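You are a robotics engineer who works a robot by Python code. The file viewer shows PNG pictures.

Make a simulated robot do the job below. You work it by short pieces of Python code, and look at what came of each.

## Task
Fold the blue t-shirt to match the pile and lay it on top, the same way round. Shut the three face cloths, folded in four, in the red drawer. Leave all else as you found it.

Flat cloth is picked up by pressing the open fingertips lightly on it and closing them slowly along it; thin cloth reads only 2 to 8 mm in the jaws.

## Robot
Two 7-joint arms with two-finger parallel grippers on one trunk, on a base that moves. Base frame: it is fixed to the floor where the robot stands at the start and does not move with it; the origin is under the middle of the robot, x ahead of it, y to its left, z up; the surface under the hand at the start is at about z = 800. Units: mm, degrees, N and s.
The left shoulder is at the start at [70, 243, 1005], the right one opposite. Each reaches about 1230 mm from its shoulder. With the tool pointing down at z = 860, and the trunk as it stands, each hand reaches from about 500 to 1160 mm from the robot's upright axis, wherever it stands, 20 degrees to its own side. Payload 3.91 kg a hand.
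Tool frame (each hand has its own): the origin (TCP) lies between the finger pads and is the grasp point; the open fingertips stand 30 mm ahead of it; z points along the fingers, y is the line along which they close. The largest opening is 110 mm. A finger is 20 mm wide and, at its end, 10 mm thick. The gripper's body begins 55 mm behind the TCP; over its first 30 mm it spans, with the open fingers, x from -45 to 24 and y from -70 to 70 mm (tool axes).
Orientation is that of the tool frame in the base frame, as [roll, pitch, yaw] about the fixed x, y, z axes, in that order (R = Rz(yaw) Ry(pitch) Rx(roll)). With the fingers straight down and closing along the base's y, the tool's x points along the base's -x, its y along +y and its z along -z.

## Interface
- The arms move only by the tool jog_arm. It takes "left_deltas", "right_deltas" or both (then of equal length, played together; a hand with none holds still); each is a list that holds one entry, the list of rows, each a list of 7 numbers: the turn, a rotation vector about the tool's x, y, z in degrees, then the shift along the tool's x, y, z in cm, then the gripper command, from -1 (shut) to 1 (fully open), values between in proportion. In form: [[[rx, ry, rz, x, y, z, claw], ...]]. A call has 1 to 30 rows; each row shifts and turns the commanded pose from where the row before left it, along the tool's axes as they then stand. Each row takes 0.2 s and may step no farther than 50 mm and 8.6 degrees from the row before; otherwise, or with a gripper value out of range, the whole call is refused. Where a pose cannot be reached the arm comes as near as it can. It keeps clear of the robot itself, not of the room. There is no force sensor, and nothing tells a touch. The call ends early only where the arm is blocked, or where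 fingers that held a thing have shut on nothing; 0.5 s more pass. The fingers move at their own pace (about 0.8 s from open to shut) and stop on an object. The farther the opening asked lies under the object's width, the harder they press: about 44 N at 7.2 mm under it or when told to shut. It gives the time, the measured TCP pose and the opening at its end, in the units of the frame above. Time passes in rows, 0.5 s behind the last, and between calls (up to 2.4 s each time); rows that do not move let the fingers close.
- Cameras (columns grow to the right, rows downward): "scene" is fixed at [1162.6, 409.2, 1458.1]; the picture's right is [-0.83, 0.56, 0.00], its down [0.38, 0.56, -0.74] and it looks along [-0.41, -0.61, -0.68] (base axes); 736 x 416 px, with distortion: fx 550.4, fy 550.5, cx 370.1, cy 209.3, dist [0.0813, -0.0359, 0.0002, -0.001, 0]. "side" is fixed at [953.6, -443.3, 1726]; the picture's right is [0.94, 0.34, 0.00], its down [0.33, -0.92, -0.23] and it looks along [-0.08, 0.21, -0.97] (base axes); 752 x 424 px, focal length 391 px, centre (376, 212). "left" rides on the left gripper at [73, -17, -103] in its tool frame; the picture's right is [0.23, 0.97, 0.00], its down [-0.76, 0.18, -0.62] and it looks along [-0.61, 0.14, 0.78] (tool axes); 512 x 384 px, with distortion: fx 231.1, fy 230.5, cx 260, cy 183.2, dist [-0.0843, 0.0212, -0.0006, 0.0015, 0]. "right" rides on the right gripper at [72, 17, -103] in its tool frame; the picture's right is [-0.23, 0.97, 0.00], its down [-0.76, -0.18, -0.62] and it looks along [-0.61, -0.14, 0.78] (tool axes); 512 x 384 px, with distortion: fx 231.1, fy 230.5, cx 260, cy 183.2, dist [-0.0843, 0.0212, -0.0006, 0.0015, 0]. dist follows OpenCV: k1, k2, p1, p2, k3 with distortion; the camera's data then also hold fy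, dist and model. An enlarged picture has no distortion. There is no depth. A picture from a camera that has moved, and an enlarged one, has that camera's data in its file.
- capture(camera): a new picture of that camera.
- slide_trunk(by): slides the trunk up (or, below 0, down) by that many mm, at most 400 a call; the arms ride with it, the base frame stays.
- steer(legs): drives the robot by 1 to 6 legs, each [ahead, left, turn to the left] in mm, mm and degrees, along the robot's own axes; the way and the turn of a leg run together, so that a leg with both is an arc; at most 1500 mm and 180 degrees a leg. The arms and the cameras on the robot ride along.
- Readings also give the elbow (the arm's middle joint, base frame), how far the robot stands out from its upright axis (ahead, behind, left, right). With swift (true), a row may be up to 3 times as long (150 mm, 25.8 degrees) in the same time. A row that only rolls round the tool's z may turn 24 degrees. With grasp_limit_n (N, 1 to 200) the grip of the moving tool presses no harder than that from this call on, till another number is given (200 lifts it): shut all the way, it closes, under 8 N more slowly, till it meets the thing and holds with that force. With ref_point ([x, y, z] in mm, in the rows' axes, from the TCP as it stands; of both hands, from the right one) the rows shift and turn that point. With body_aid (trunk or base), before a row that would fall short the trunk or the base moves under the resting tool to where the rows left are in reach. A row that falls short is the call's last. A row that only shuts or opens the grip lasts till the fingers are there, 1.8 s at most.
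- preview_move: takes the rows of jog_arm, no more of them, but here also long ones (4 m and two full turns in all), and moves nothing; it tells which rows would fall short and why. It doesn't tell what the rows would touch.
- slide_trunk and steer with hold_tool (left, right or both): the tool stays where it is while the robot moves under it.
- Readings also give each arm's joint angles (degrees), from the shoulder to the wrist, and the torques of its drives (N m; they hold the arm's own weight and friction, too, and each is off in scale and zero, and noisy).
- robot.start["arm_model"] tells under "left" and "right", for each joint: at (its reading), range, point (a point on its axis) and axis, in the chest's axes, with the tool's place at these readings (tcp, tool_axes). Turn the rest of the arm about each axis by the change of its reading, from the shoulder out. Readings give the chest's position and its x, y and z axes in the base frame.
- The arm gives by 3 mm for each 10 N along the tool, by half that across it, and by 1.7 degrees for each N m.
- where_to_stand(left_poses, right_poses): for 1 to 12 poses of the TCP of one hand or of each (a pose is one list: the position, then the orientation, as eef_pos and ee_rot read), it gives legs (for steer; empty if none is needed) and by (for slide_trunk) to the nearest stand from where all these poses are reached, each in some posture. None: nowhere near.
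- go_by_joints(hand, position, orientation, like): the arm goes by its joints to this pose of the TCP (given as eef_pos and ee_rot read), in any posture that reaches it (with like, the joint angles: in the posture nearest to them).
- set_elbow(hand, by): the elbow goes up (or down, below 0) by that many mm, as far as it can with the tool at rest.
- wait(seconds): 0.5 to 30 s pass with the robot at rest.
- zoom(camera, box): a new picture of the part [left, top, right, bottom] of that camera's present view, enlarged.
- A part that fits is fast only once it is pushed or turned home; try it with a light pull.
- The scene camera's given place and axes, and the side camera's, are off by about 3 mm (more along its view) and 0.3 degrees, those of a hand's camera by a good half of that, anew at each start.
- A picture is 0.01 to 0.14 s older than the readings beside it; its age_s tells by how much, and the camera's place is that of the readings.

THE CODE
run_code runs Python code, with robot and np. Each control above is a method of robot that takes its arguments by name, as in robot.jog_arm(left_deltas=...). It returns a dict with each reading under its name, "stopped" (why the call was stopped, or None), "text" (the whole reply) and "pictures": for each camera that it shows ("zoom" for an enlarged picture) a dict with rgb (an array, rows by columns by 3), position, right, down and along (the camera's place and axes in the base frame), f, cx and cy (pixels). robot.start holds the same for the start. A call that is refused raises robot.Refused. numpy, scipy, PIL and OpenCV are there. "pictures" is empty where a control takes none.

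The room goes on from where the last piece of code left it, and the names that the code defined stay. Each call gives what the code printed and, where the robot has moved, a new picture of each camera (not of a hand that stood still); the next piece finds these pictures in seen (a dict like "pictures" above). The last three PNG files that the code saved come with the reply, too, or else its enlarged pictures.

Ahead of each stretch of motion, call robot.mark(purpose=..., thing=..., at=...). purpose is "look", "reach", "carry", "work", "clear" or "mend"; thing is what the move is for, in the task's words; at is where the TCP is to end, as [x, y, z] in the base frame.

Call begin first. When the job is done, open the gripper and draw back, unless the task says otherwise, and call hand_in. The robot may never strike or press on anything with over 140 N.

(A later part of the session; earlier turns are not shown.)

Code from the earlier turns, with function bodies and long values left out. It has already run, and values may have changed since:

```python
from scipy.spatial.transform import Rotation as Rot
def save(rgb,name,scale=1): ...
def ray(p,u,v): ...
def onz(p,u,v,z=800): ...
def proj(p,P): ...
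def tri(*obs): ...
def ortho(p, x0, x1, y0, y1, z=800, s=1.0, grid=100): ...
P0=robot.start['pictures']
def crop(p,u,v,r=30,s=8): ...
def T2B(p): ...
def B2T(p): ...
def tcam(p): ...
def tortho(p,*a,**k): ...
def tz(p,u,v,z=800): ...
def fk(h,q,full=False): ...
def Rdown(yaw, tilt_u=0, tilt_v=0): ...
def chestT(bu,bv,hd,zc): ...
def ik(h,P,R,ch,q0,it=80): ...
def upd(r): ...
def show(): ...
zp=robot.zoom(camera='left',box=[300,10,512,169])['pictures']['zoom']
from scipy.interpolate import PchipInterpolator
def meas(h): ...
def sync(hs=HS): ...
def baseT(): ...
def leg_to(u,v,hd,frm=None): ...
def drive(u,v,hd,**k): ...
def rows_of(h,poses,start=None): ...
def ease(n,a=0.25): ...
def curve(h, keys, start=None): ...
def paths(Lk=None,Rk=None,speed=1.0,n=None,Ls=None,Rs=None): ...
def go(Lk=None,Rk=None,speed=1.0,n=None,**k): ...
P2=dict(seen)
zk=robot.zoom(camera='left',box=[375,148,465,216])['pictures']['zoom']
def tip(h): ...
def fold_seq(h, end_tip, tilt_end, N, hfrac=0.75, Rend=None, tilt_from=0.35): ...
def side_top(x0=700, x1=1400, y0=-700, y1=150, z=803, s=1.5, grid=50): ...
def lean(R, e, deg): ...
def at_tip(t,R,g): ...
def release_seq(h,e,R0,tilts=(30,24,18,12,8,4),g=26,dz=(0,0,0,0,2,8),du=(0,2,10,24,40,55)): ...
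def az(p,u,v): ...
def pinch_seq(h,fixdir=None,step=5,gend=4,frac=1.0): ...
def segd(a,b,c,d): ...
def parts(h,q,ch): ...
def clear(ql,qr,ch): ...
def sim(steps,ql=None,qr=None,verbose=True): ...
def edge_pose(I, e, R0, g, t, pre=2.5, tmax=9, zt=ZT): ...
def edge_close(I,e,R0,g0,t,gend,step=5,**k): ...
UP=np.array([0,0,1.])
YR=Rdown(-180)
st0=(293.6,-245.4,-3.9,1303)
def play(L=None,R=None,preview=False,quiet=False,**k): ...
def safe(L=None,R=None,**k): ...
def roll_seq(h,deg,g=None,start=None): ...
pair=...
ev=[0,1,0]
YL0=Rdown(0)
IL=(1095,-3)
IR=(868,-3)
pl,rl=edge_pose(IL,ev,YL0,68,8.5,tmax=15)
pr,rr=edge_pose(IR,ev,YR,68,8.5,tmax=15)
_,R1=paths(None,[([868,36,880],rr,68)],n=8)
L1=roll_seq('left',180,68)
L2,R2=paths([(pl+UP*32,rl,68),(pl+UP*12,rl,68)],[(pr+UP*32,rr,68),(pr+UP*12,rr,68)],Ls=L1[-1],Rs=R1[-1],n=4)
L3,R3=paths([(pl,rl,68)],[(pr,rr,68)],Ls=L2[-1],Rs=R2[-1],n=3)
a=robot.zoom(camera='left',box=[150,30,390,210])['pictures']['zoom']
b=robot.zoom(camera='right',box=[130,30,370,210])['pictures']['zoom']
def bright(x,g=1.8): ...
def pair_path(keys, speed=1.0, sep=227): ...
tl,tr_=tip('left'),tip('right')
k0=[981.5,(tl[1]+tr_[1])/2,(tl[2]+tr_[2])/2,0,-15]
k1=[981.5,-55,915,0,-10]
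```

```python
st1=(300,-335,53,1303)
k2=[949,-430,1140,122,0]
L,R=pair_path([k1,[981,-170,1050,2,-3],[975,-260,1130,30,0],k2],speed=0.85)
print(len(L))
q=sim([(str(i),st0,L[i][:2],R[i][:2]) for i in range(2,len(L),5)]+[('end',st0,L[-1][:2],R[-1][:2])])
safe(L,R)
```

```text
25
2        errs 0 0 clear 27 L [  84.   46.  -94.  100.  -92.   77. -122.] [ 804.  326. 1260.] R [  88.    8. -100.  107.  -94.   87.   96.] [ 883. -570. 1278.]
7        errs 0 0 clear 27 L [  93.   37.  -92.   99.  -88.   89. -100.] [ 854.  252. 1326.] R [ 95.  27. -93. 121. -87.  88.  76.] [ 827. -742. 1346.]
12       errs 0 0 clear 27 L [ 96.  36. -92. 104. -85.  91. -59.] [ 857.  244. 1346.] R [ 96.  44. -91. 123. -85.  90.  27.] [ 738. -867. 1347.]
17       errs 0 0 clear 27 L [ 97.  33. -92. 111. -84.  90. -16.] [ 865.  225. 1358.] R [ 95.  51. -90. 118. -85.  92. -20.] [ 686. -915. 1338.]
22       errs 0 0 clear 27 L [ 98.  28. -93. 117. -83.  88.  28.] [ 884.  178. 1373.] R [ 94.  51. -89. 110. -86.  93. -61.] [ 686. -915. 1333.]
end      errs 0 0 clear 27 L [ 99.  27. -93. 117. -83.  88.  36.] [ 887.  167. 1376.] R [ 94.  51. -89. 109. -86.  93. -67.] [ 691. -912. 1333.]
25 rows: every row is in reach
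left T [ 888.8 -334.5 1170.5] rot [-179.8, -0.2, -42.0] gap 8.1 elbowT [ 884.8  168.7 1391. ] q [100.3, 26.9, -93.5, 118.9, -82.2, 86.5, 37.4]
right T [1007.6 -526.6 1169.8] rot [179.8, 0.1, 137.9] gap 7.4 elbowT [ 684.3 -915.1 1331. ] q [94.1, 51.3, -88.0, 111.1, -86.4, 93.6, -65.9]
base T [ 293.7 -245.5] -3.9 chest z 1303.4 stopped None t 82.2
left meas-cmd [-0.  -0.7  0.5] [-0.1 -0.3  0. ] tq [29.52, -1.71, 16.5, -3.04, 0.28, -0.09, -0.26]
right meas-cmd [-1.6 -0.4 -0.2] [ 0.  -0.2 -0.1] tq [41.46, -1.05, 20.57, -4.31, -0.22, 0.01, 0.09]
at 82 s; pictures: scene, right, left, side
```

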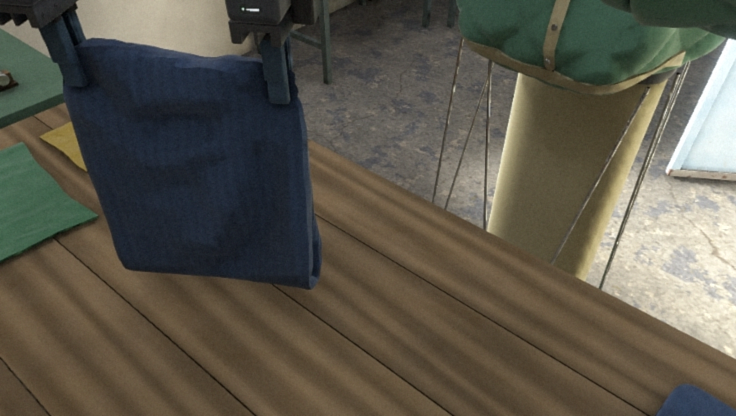

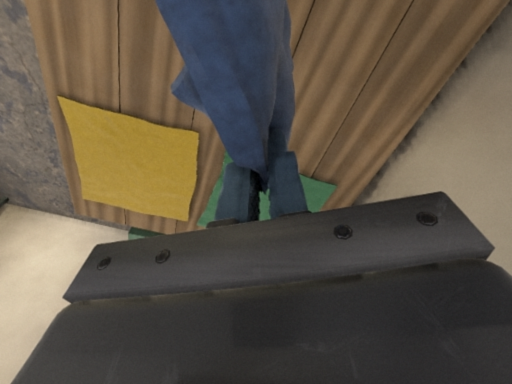

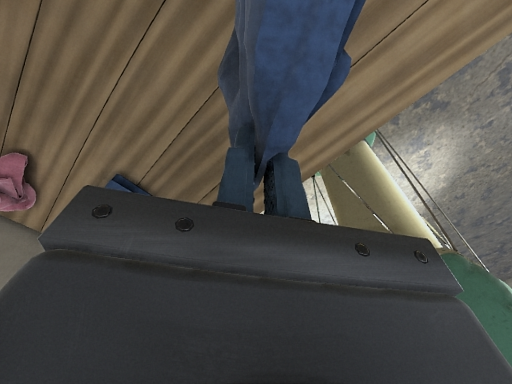

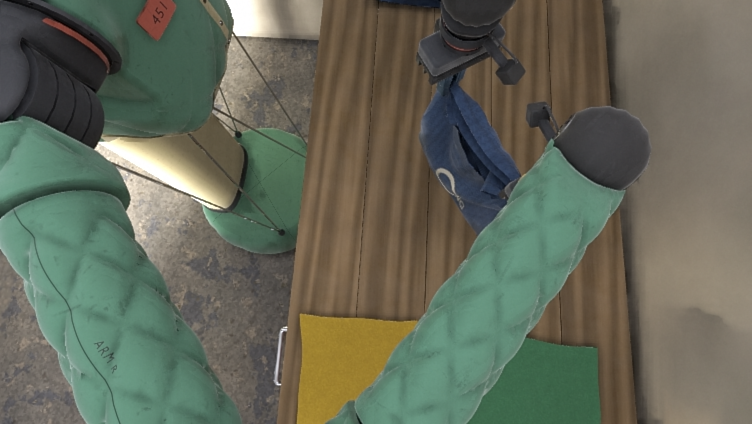

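```python
def on_plane(p,u,v,P0_,n):
    o,d=ray(tcam(p),u,v);n=np.array(n,float);return o+d*((np.array(P0_)-o)@n)/(d@n)
n=Rot.from_euler('z',122,degrees=True).apply([0,1,0])
for q in [(316,289),(125,270),(220,279)]: print(on_plane(seen['scene'],*q,[949,-430,1000],n))
r=drive(*st1[:3])
```

```text
[ 882.4 -323.4  817.1]
[1038.6 -573.4  814.6]
[ 960.1 -447.7  816.5]
left T [ 694.7  120.6 1169.4] rot [-179.9, -0.1, 15.5] gap 7.8 elbowT [ 268.1  387.1 1391. ] q [100.2, 26.8, -93.5, 118.8, -82.3, 86.5, 37.4]
right T [ 921.   117.8 1169.6] rot [179.9, 0.1, -164.6] gap 7.1 elbowT [1075.2 -364.5 1331. ] q [94.1, 51.4, -88.0, 111.0, -86.4, 93.6, -66.0]
base T [ 300.9 -337.5] 53.8 chest z 1303.4 stopped None t 85.3
at 86 s; pictures: scene, right, left, side
```

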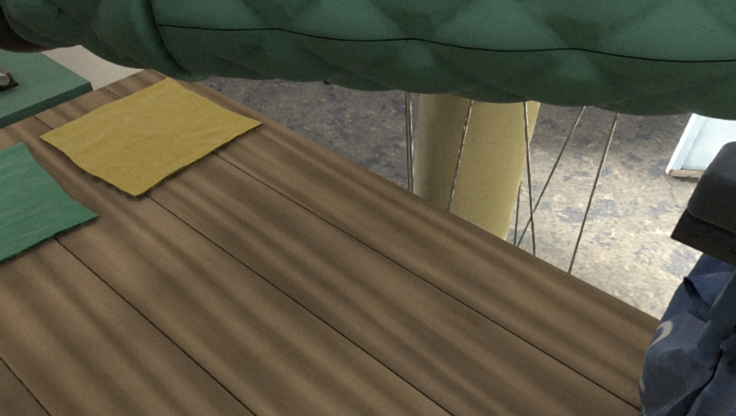

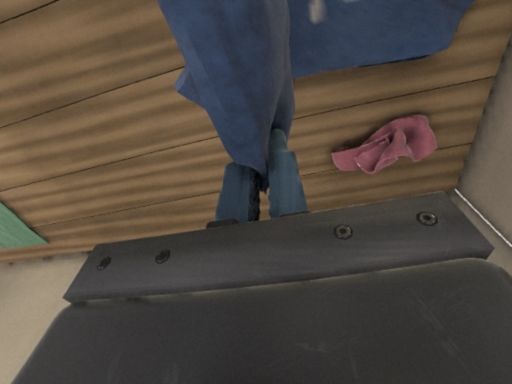

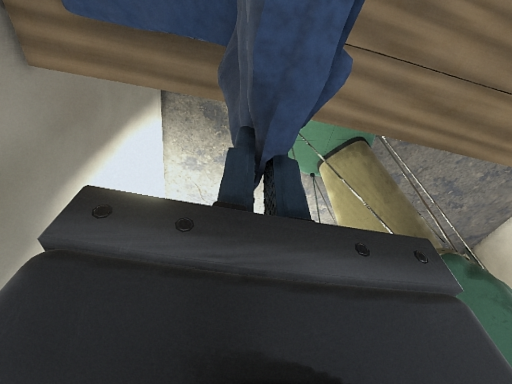

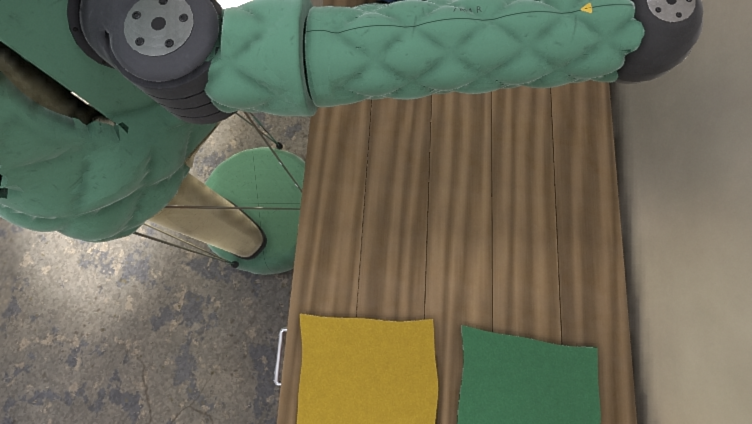

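```python
save(np.hstack([tortho(seen['left'],620,1040,-20,520,836,1.3,50),tortho(seen['right'],620,1040,-20,520,836,1.3,50)]),'a.png')
P3=dict(seen)
print(tip('left'),tip('right'))
```

```text
[ 694.8  120.6 1139.4] [ 921.1  117.8 1139.6]
at 86 s; pictures: a.png
```

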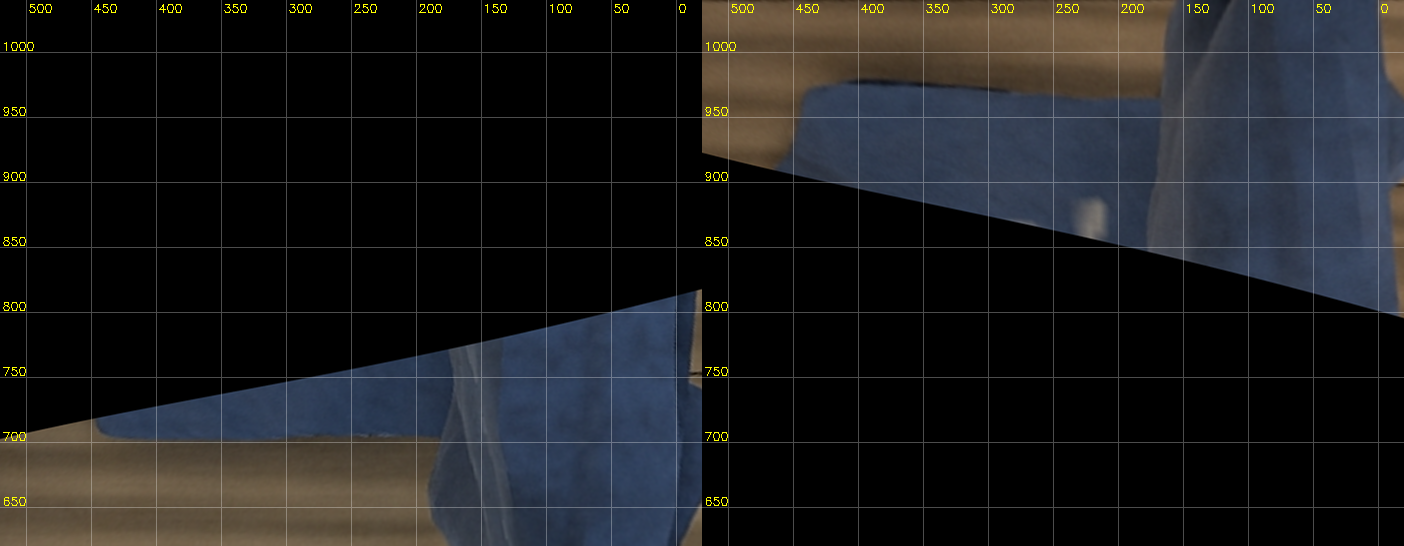

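```python
tl,tr_=tip('left'),tip('right');c=(tl+tr_)/2
ang=180+np.degrees(np.arctan2(tr_[1]-tl[1],tr_[0]-tl[0]))
L,R=pair_path([[*c,ang,0],[834,112,1128,180,0],[834,135,1098,180,0],[834.5,258,993,179.5,6],[835,391,853,179.5,15]],speed=0.55)
print(len(L));sim([(str(i),(*baseT(),1303),L[i][:2],R[i][:2]) for i in (0,len(L)//2,len(L)-1)])
robot.mark(purpose='carry',thing='lay the folded blue t-shirt on the pile',at=T2B(R[-1][0]).tolist())
safe(L,R)
```

```text
18
0        errs 0 0 clear 27 L [ 99.  26. -94. 116. -82.  86.  36.] [ 280.  381. 1383.] R [ 93.  51. -88. 108. -87.  93. -68.] [1077. -363. 1327.]
9        errs 0 0 clear 27 L [ 89.  30. -99. 101. -87.  79.  15.] [ 239.  396. 1285.] R [ 86.  33. -94.  83. -91.  89. -76.] [1032. -203. 1266.]
17       errs 0 0 clear 27 L [ 79.  29. -99.  78. -81.  76.  -8.] [ 245.  385. 1204.] R [ 79.  10. -97.  44. -91.  90. -91.] [ 898.  -35. 1193.]
18 rows: every row is in reach
left T [721.7 399.9 882.2] rot [165.2, -0.3, 15.5] gap 7.8 elbowT [ 233.1  391.9 1210. ] q [79.5, 30.4, -98.5, 81.5, -82.5, 75.3, -5.3]
right T [946.5 398.8 882.7] rot [-165.0, 0.2, -164.2] gap 7.4 elbowT [ 915.2  -48.1 1199. ] q [79.2, 12.8, -96.8, 49.8, -92.3, 90.7, -88.1]
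base T [ 300.8 -337.5] 53.8 chest z 1302.8 stopped None t 91.3
left meas-cmd [0.1 0.1 0.2] [ 0.2 -0.3  0. ] tq [35.79, 2.38, 14.5, 2.16, 0.19, -0.01, -0.26]
right meas-cmd [-2.1  1.   0.7] [-0.  -0.2  0.3] tq [58.42, -1.87, 15.5, -2.85, -0.24, 0.05, 0.21]
at 91 s; pictures: scene, right, left, side
```

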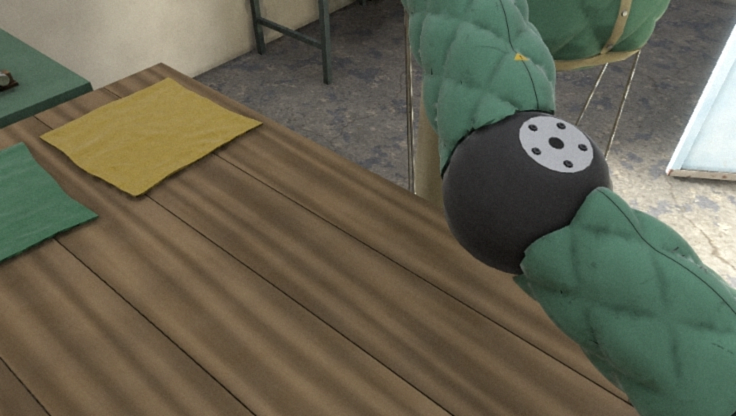

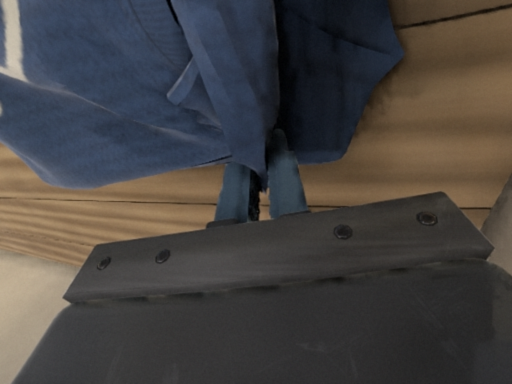

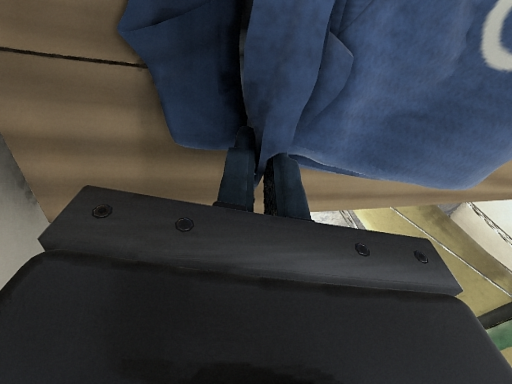

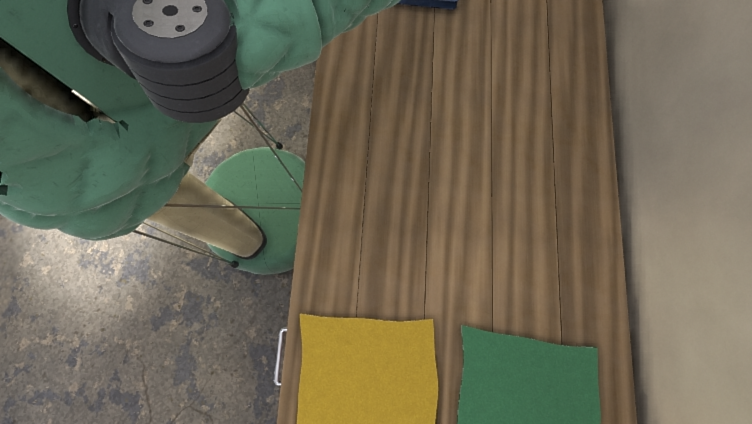

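```python
A=tortho(seen['left'],640,1030,40,520,848,1.5,50);B=tortho(seen['right'],640,1030,40,520,848,1.5,50)
save(bright(np.hstack([A,B]),1.3),'a.png')
zz=robot.zoom(camera='side',box=[360,0,480,40])['pictures']['zoom'];save(bright(zz['rgb'],1.4),'b.png',1.5)
```

```text
at 91 s; pictures: a.png, b.png
```

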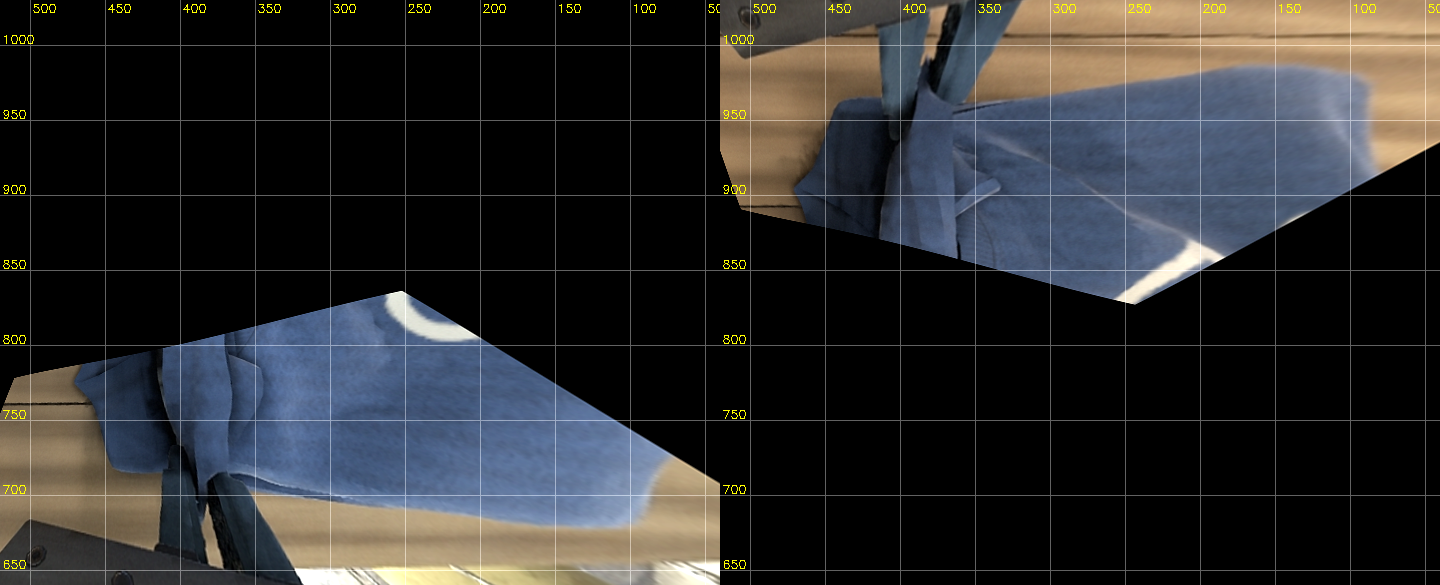

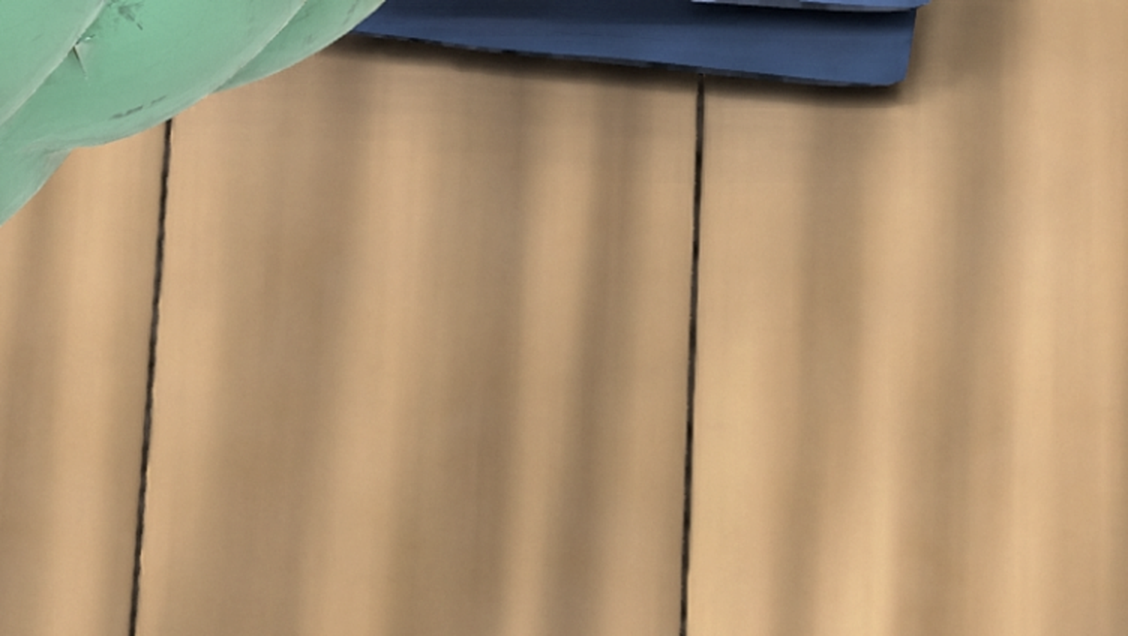

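```python
for a,b in (((P3['left'],67,9),(seen['left'],178,143)),((P3['right'],447,46),(seen['right'],342,156))):
    X,e=tri(a,b);print(B2T(X),e)
X,e=tri((zp,475,29),(seen['left'],178,143));print(B2T(X),e)
X,e=tri((zp,457,116),(seen['left'],118,30));print('collar pt',B2T(X),e)
X,e=tri((zp,373,270),(seen['right'],404,55));print('collar pt',B2T(X),e)
print('floor line',tz(P3['left'],161,95,0),tz(P3['left'],163,183,0))
A=np.zeros((2,2));b=np.zeros(2)
for p,q in ((P0['left'],(511,357)),(P2['left'],(433,229)),(P2['left'],(511,337)),(P3['right'],(456,190)),(P3['right'],(511,250))):
    o,d=az(p,*q);M=np.eye(2)-np.outer(d,d);A+=M;b+=M@o
print('corner',np.linalg.solve(A,b))
```

```text
[707.1 443.5 830.5] [0.6, 0.6]
[970.4 441.2 831.4] [0.8, 0.8]
[702.  443.7 822. ] [0.6, 0.6]
collar pt [767.8 479.1 808.9] [1.2, 1.2]
collar pt [914.1 480.2 807.1] [0.4, 0.4]
floor line [267.8 589.2   0. ] [-371.3  596.3    0. ]
corner [1375.9  581.9]
at 91 s; pictures: none, as the robot has not moved
```

```python
robot.mark(purpose='clear',thing='the blue t-shirt on the pile',at=T2B([948,400,1000]).tolist())
GL=Rdown(179.5);GR=Rdown(-0.5)
kw=dict(tilts=(15,12,9,6,3,0,0,0),g=32,dz=(0,-1,-3,-5,-7,-8,-8,-2),du=(2,4,12,26,42,58,72,80))
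L=release_seq('left',[0,1,0],GL,**kw);R=release_seq('right',[0,1,0],GR,**kw)
L2,R2=paths([([721,462,930],GL,40),([715,390,1020],GL,50)],[([948,460,930],GR,40),([952,390,1020],GR,50)],Ls=L[-1],Rs=R[-1],speed=0.8)
safe(L+L2,R+R2)
```

```text
13 rows: every row is in reach
left T [ 715.4  389.9 1020.1] rot [-179.9, -0.2, 15.5] gap 50.8 elbowT [ 213.6  403.8 1302. ] q [90.5, 33.2, -99.7, 94.2, -91.0, 80.1, 7.0]
right T [ 952.   389.2 1020.1] rot [-179.9, 0.1, -164.3] gap 48.4 elbowT [ 985.  -120.2 1266. ] q [85.8, 23.5, -92.0, 68.8, -92.9, 84.8, -80.5]
base T [ 300.9 -337.5] 53.8 chest z 1303.5 stopped None t 95.3
left meas-cmd [ 0.4 -0.1  0.1] [ 0.1 -0.2  0. ] tq [35.85, -0.29, 17.52, -0.31, 0.23, -0.09, -0.44]
right meas-cmd [-0.  -0.8  0.1] [-0.1 -0.1  0.2] tq [57.82, -0.21, 21.08, -1.8, -0.14, 0.05, 0.13]
at 95 s; pictures: scene, right, left, side
```

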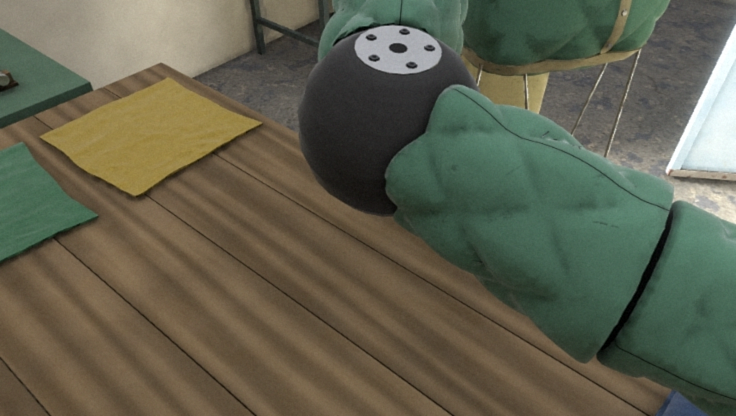

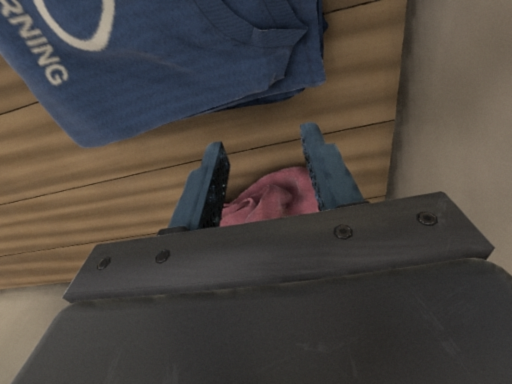

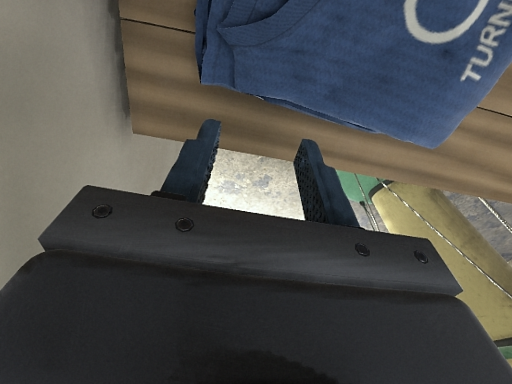

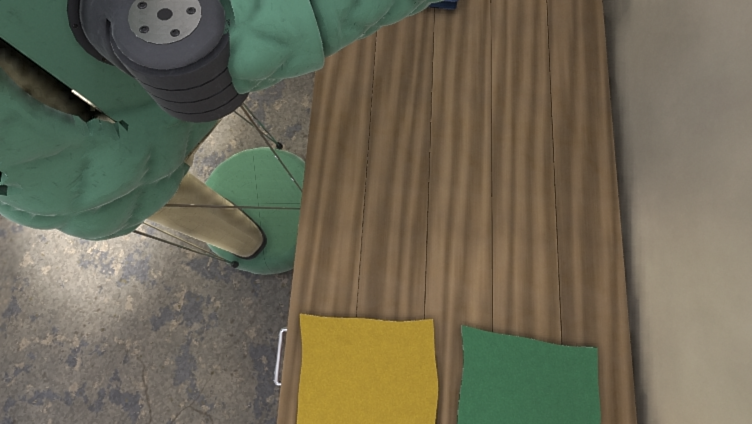

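```python
P4=dict(seen)
A=tortho(seen['left'],640,1030,40,540,848,2,0);B=tortho(seen['right'],640,1030,40,540,848,2,0)
h=A.shape[0]//2;M=np.vstack([B[:h],A[h:]])
save(bright(M,1.4),'a.png')
a=robot.zoom(camera='left',box=[170,0,350,135])['pictures']['zoom'];b=robot.zoom(camera='right',box=[180,0,360,135])['pictures']['zoom']
save(bright(np.hstack([a['rgb'],b['rgb']]),1.5),'b.png',1.3)
```

```text
at 95 s; pictures: a.png, b.png
```

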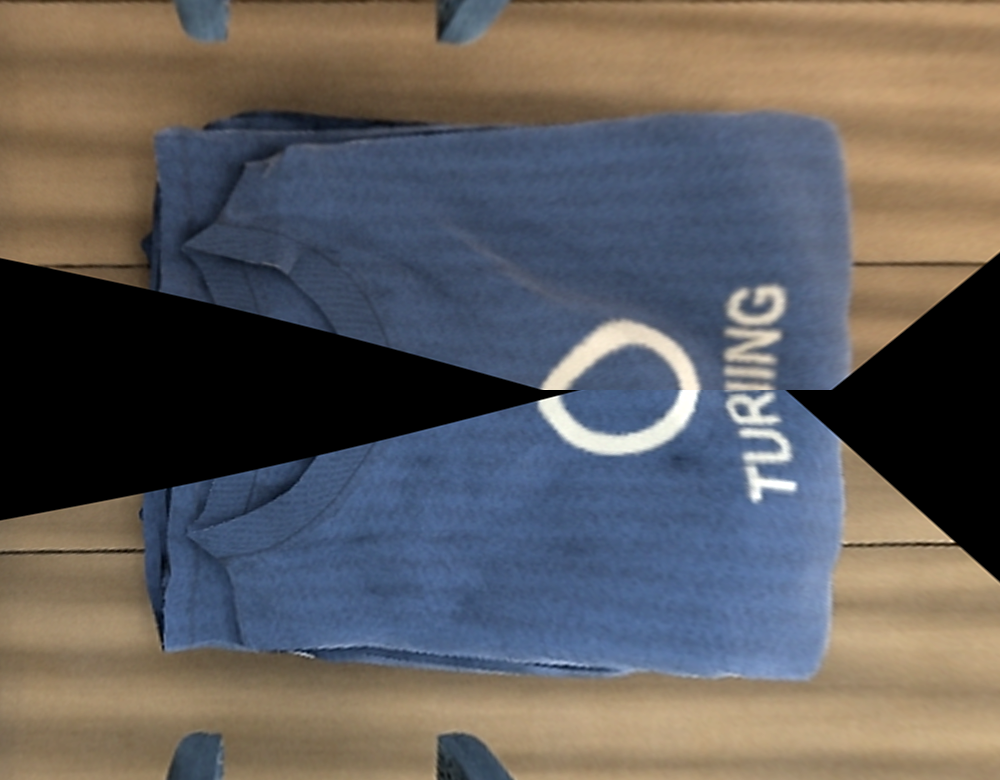

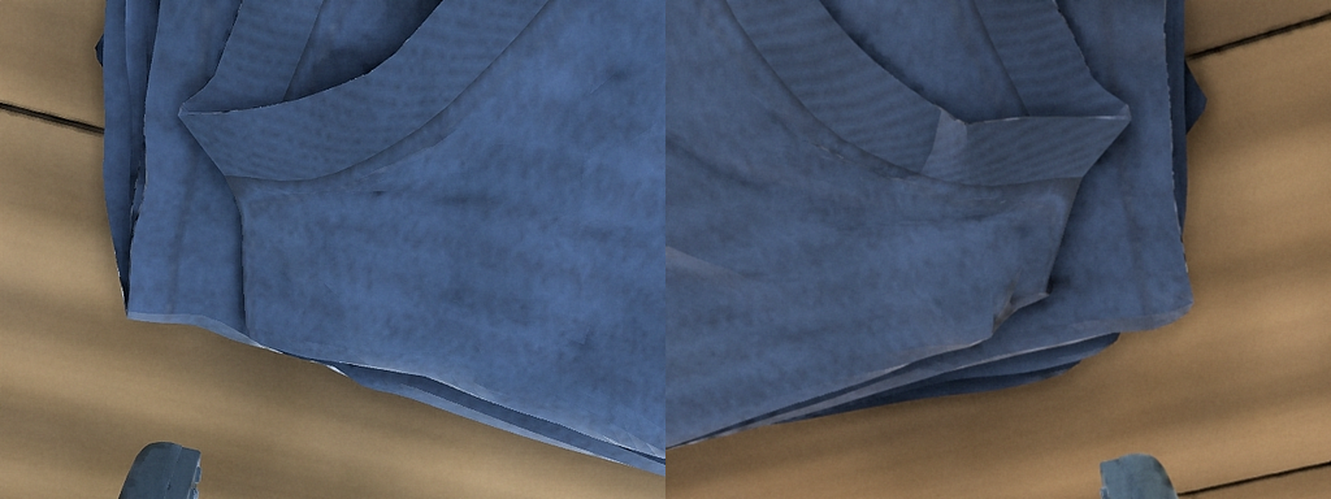

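```python
save(bright(crop(P3['right'],385,145,60,8),1.3),'a.png')
save(np.hstack([tortho(zk,1060,1280,200,520,830,2.2,20),tortho(P3['right'],1060,1280,200,520,830,2.2,20)]),'b.png')
```

```text
at 95 s; pictures: a.png, b.png
```

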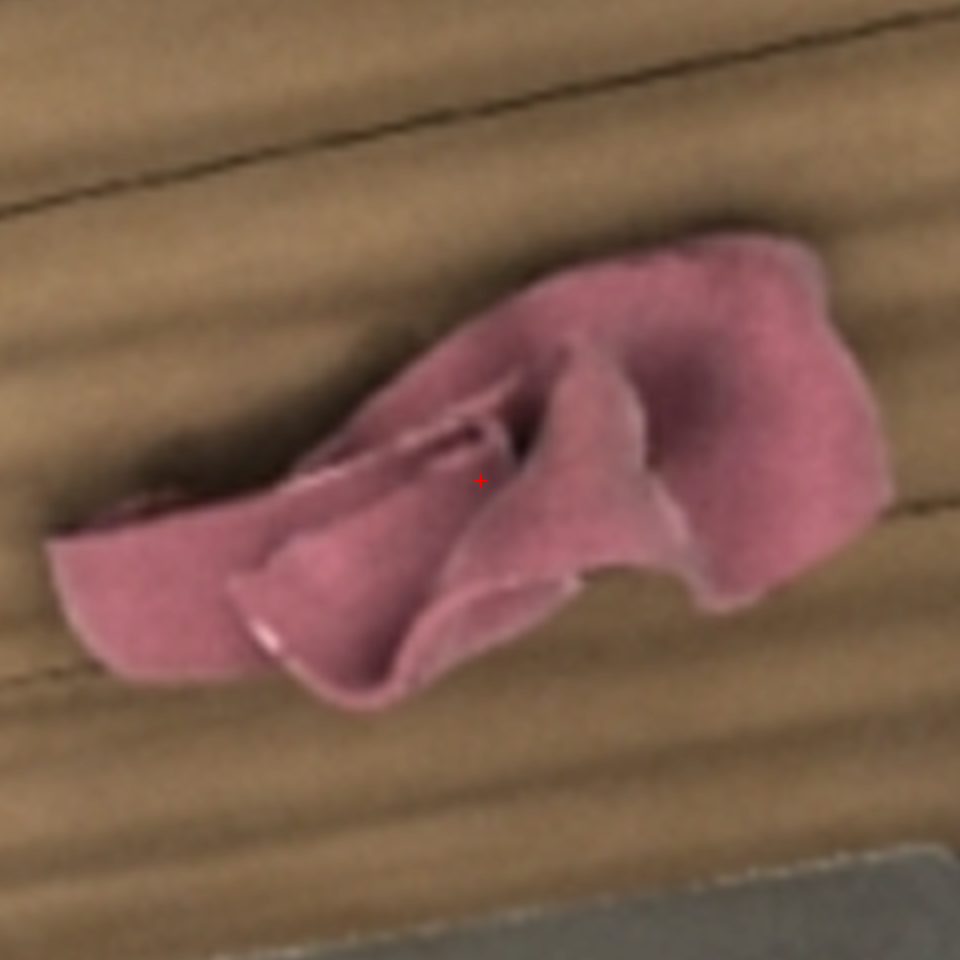

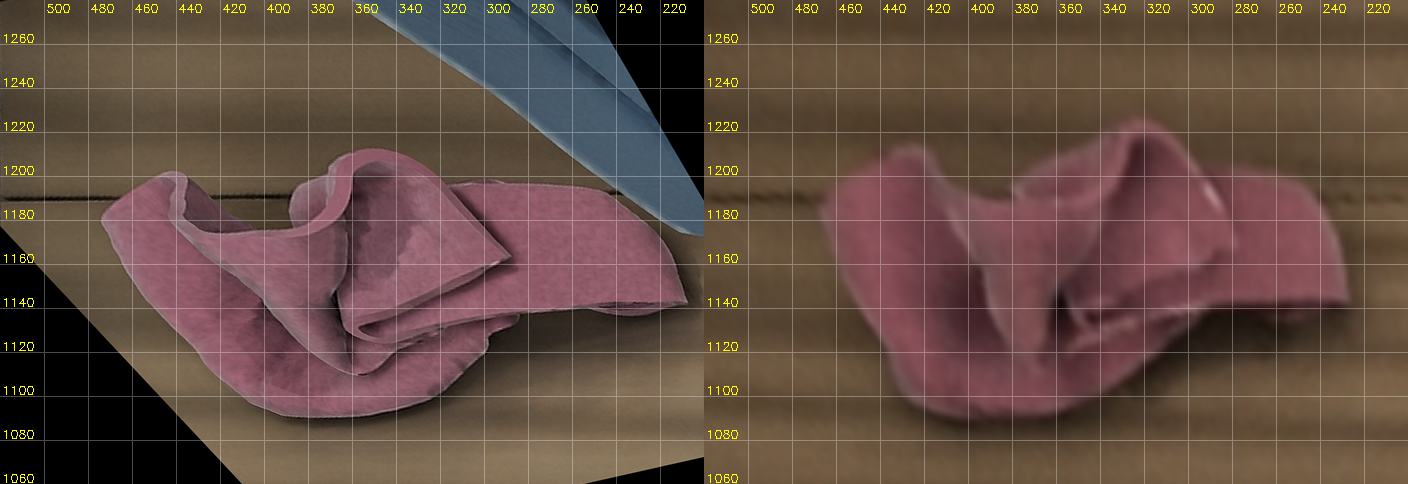

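```python
robot.mark(purpose='reach',thing='the pink face cloth, its free corner',at=T2B([1165,285,870]).tolist())
L,R=paths([([740,180,1080],Rdown(150),50)],[([1160,275,965],Rdown(0),45)],speed=0.9)
safe(L,R)
zc=robot.zoom(camera='right',box=[150,0,450,225])['pictures']['zoom'];save(bright(zc['rgb'],1.3),'a.png',2)
```

```text
7 rows: every row is in reach
left T [ 741.1  179.1 1080.8] rot [-179.9, -0.3, -13.8] gap 50.8 elbowT [ 284.2  388.7 1338. ] q [94.7, 25.5, -97.9, 110.1, -88.8, 82.6, 0.8]
right T [1160.5  273.9  964.7] rot [180.0, -0.2, -163.8] gap 45.3 elbowT [1035.4 -216.8 1243. ] q [82.9, 35.0, -92.4, 61.7, -92.2, 80.9, -99.5]
base T [ 300.9 -337.5] 53.8 chest z 1301.4 stopped None t 97.9
left meas-cmd [ 1.1 -0.9  0.8] [-0.1 -0.3  0.2] tq [31.66, -1.03, 17.45, -2.67, 0.2, -0.05, -0.27]
right meas-cmd [ 0.5 -1.1 -0.3] [-0.   0.2  0.2] tq [55.08, 1.4, 17.93, -2.45, -0.22, 0.02, 0.17]
at 98 s; pictures: scene, right, left, side, a.png
```

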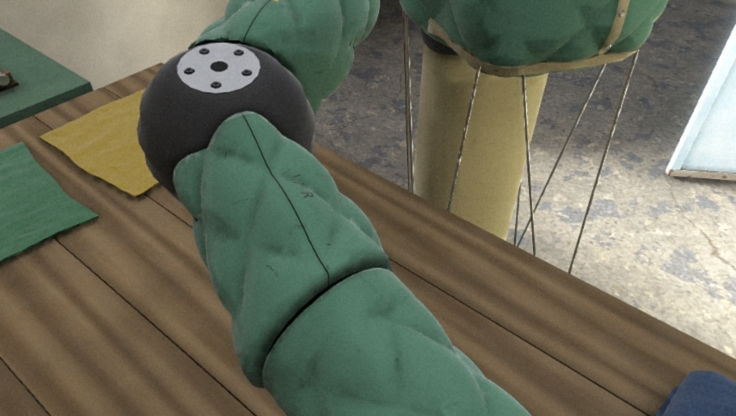

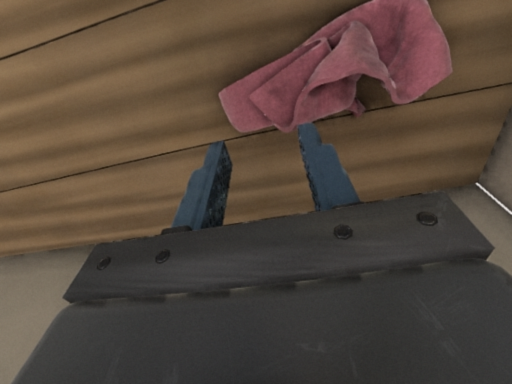

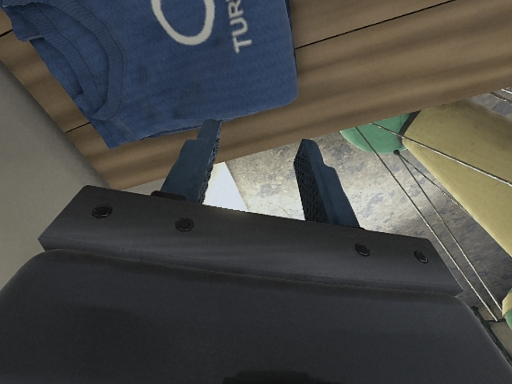

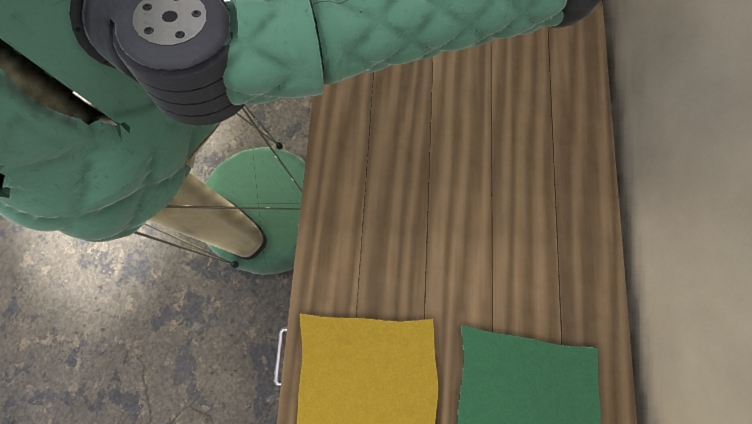

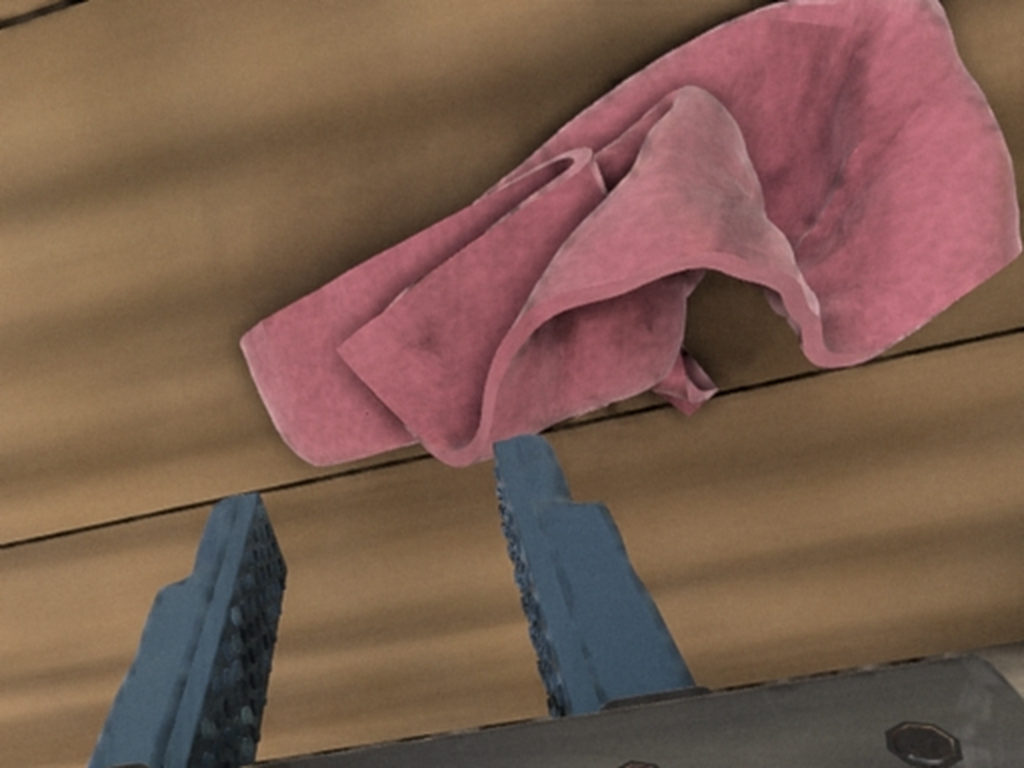

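```python
for nm,a,b in (('corner',(343,353),(338,350)),('uturn',(660,300),(590,153)),('leftend',(120,240),(243,338)),('low',(450,520),(460,463)),('ridge',(703,243),(688,88)),('edge2',(735,547),(835,364)),('leftfar',(150,412),(318,463))):
    X,e=tri((zk,a[0]/2,a[1]/2),(zc,b[0]/2,b[1]/2));print(nm,B2T(X),e)
X,e=tri((P3['right'],385-60+228/8,145-60+582/8),(zc,169,175));print(B2T(X),e)
save(bright(tortho(zc,1080,1260,200,480,825,4,20),1.3),'a.png')
```

```text
corner [1150.1  265.3  853.4] [0.1, 0.1]
uturn [1119.1  339.   848.8] [0.5, 0.5]
leftend [1154.4  228.1  805.8] [1.4, 1.4]
low [1174.9  293.8  886.1] [1.6, 1.6]
ridge [1115.1  372.6  817.4] [1.3, 1.3]
edge2 [1180.4  399.7  864.1] [1.0, 1.0]
leftfar [1191.9  246.4  832.6] [0.3, 0.3]
[1147.2  266.9  861. ] [1.1, 1.1]
at 98 s; pictures: a.png
```

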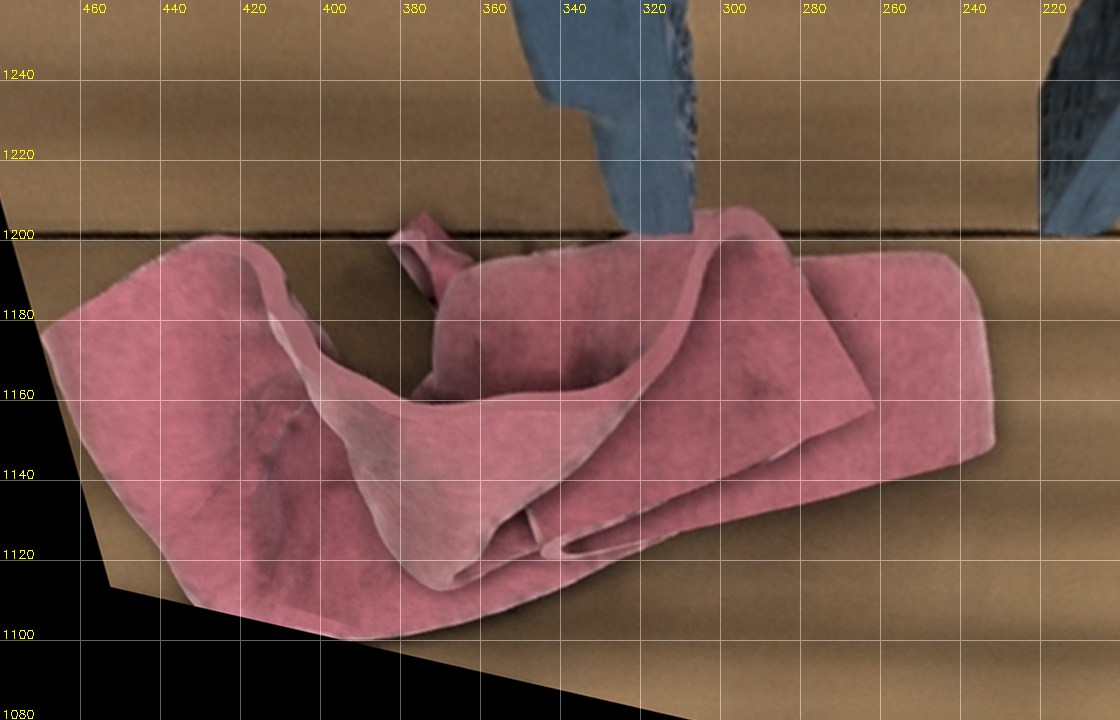

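```python
RP=Rdown(-82)
safe(None,paths(None,[([1175,286,925],RP,52)])[1])
zd=robot.zoom(camera='right',box=[130,0,400,202])['pictures']['zoom'];save(bright(zd['rgb'],1.3),'a.png',2)
```

```text
12 rows: every row is in reach
left T [ 741.2  179.1 1080.6] rot [-179.9, -0.3, -13.8] gap 50.8 elbowT [ 284.2  388.7 1340. ] q [94.6, 25.4, -98.0, 110.1, -89.0, 82.5, 0.9]
right T [1175.9  285.2  925.1] rot [-179.8, -0.2, 114.2] gap 51.5 elbowT [1022.1 -194.2 1222. ] q [80.2, 32.1, -92.0, 55.1, -92.8, 78.7, -21.1]
base T [ 300.9 -337.5] 53.8 chest z 1303.6 stopped None t 101.1
right meas-cmd [ 0.9 -0.8  0.1] [0.2 0.2 0.2] tq [56.98, 1.16, 17.52, -2.15, -0.07, -0.05, 0.14]
at 101 s; pictures: scene, right, side, a.png
```

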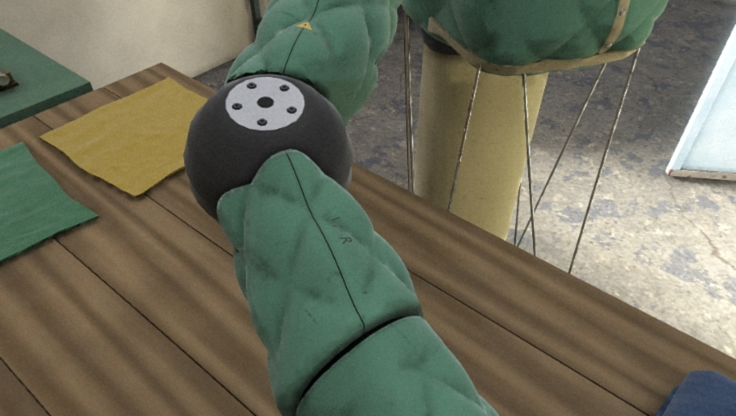

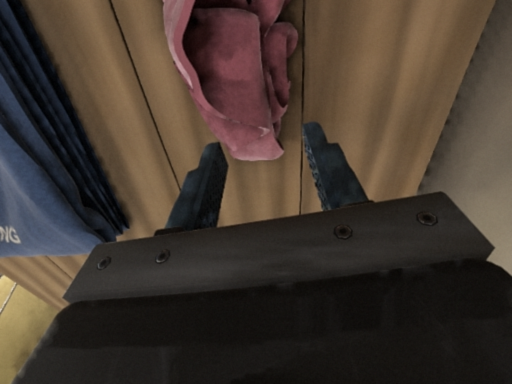

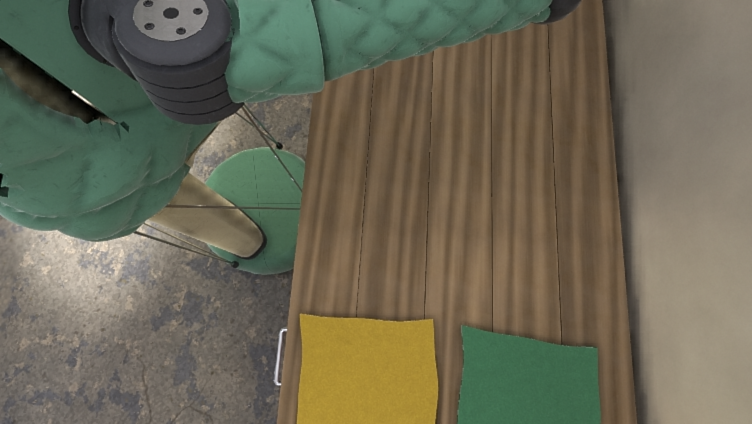

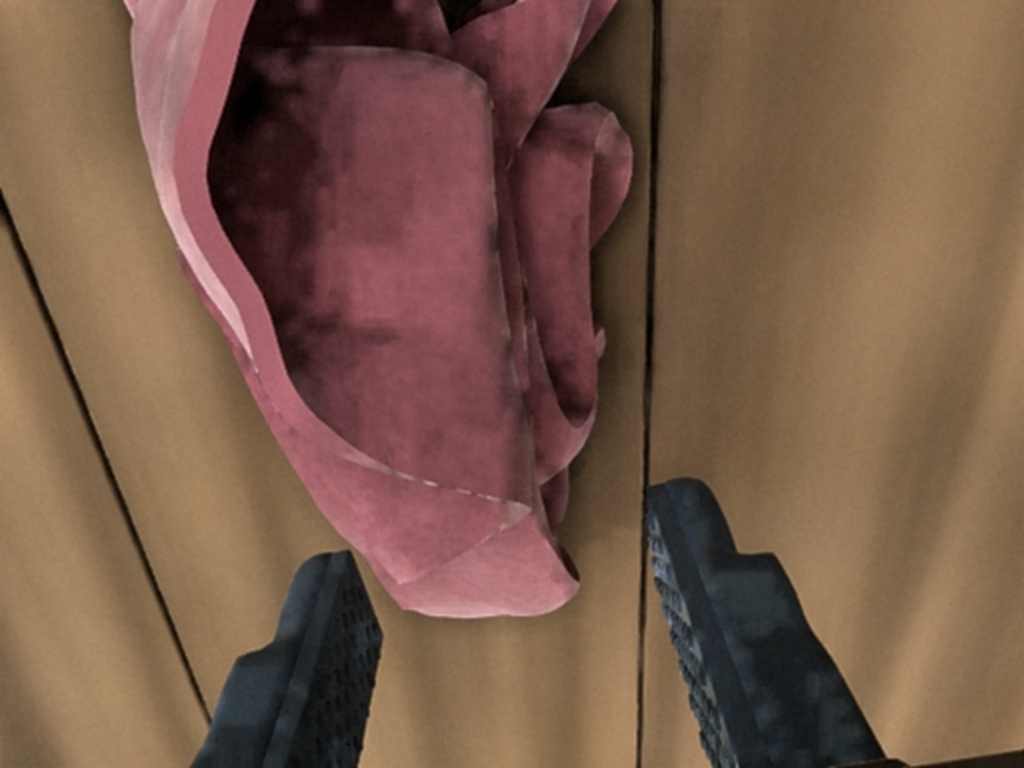

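```python
for nm,a,b in (('corner',(338,350),(400,585)),('bend',(460,463),(530,511)),('leftfar',(318,463),(578,588)),('leftnear',(243,338),(405,608))):
    X,e=tri((zc,a[0]/2,a[1]/2),(zd,b[0]/2,b[1]/2));print(nm,B2T(X),e)
# rim of the arch: match along the curve
curve_d=np.array([(530,511),(450,488),(380,466),(310,420),(270,350),(240,280),(200,200),(195,150),(215,60),(230,0)],float)
tt=np.linspace(0,9,200);cd=np.stack([np.interp(tt,range(10),curve_d[:,i]) for i in (0,1)],1)
for a in [(485,420),(497,370),(525,318),(580,293),(650,268)]:
    res=[tri((zc,a[0]/2,a[1]/2),(zd,b[0]/2,b[1]/2)) for b in cd];i=np.argmin([r[1][0] for r in res]);print(a,B2T(res[i][0]),res[i][1],cd[i])
for a,b in (((675,365),(487,85)),):
    X,e=tri((zc,a[0]/2,a[1]/2),(zd,b[0]/2,b[1]/2));print('lower layer',B2T(X),e)
```

```text
corner [1148.8  265.1  862.9] [1.8, 1.8]
bend [1179.5  292.   884.6] [2.4, 2.4]
leftfar [1191.3  246.1  838.1] [1.9, 1.9]
leftnear [1145.2  236.1  831.4] [1.9, 1.9]
(485, 420) [1163.2  301.4  893. ] [0.0, 0.0] [425.  480.2]
(497, 370) [1152.5  306.   890.3] [0.0, 0.0] [361.7 454. ]
(525, 318) [1143.1  314.2  887. ] [0.1, 0.1] [301.6 405.2]
(580, 293) [1139.9  326.8  888.6] [0.1, 0.1] [262.5 332.4]
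(650, 268) [1137.4  341.7  891. ] [0.1, 0.1] [215.7 231.4]
lower layer [1176.8  356.7  856.7] [2.8, 2.8]
at 101 s; pictures: none, as the robot has not moved
```

```python
ey=np.array([np.cos(np.radians(8)),np.sin(np.radians(8)),0])
c=np.array([1146,281,857+30.])+ey*26
_,R=paths(None,[(c,RP,52)],n=4)
play(None,R,quiet=True)
robot.mark(purpose='work',thing='pinch the corner of the pink face cloth',at=T2B(c-ey*24).tolist())
play(None,pinch_seq('right',-ey,step=7,gend=4))
ze=robot.zoom(camera='right',box=[130,0,400,202])['pictures']['zoom'];save(bright(ze['rgb'],1.3),'a.png',2)
```

```text
left T [ 741.1  179.2 1080.7] rot [-179.9, -0.3, -13.8] gap 50.8 elbowT [ 284.2  388.7 1340. ] q [94.6, 25.4, -98.0, 110.0, -89.0, 82.5, 0.8]
right T [1148.2  281.2  887.1] rot [179.8, 0.0, 114.3] gap 6.2 elbowT [1021.1 -201.2 1205. ] q [78.1, 32.5, -92.8, 58.6, -94.4, 76.4, -17.7]
base T [ 300.9 -337.5] 53.8 chest z 1303.6 stopped None t 104.2
right meas-cmd [ 0.2 -0.1  0.1] [ 0.  -0.2  0.3] tq [55.62, 2.24, 18.97, -2.0, -0.08, 0.05, 0.17]
at 105 s; pictures: scene, right, side, a.png
```

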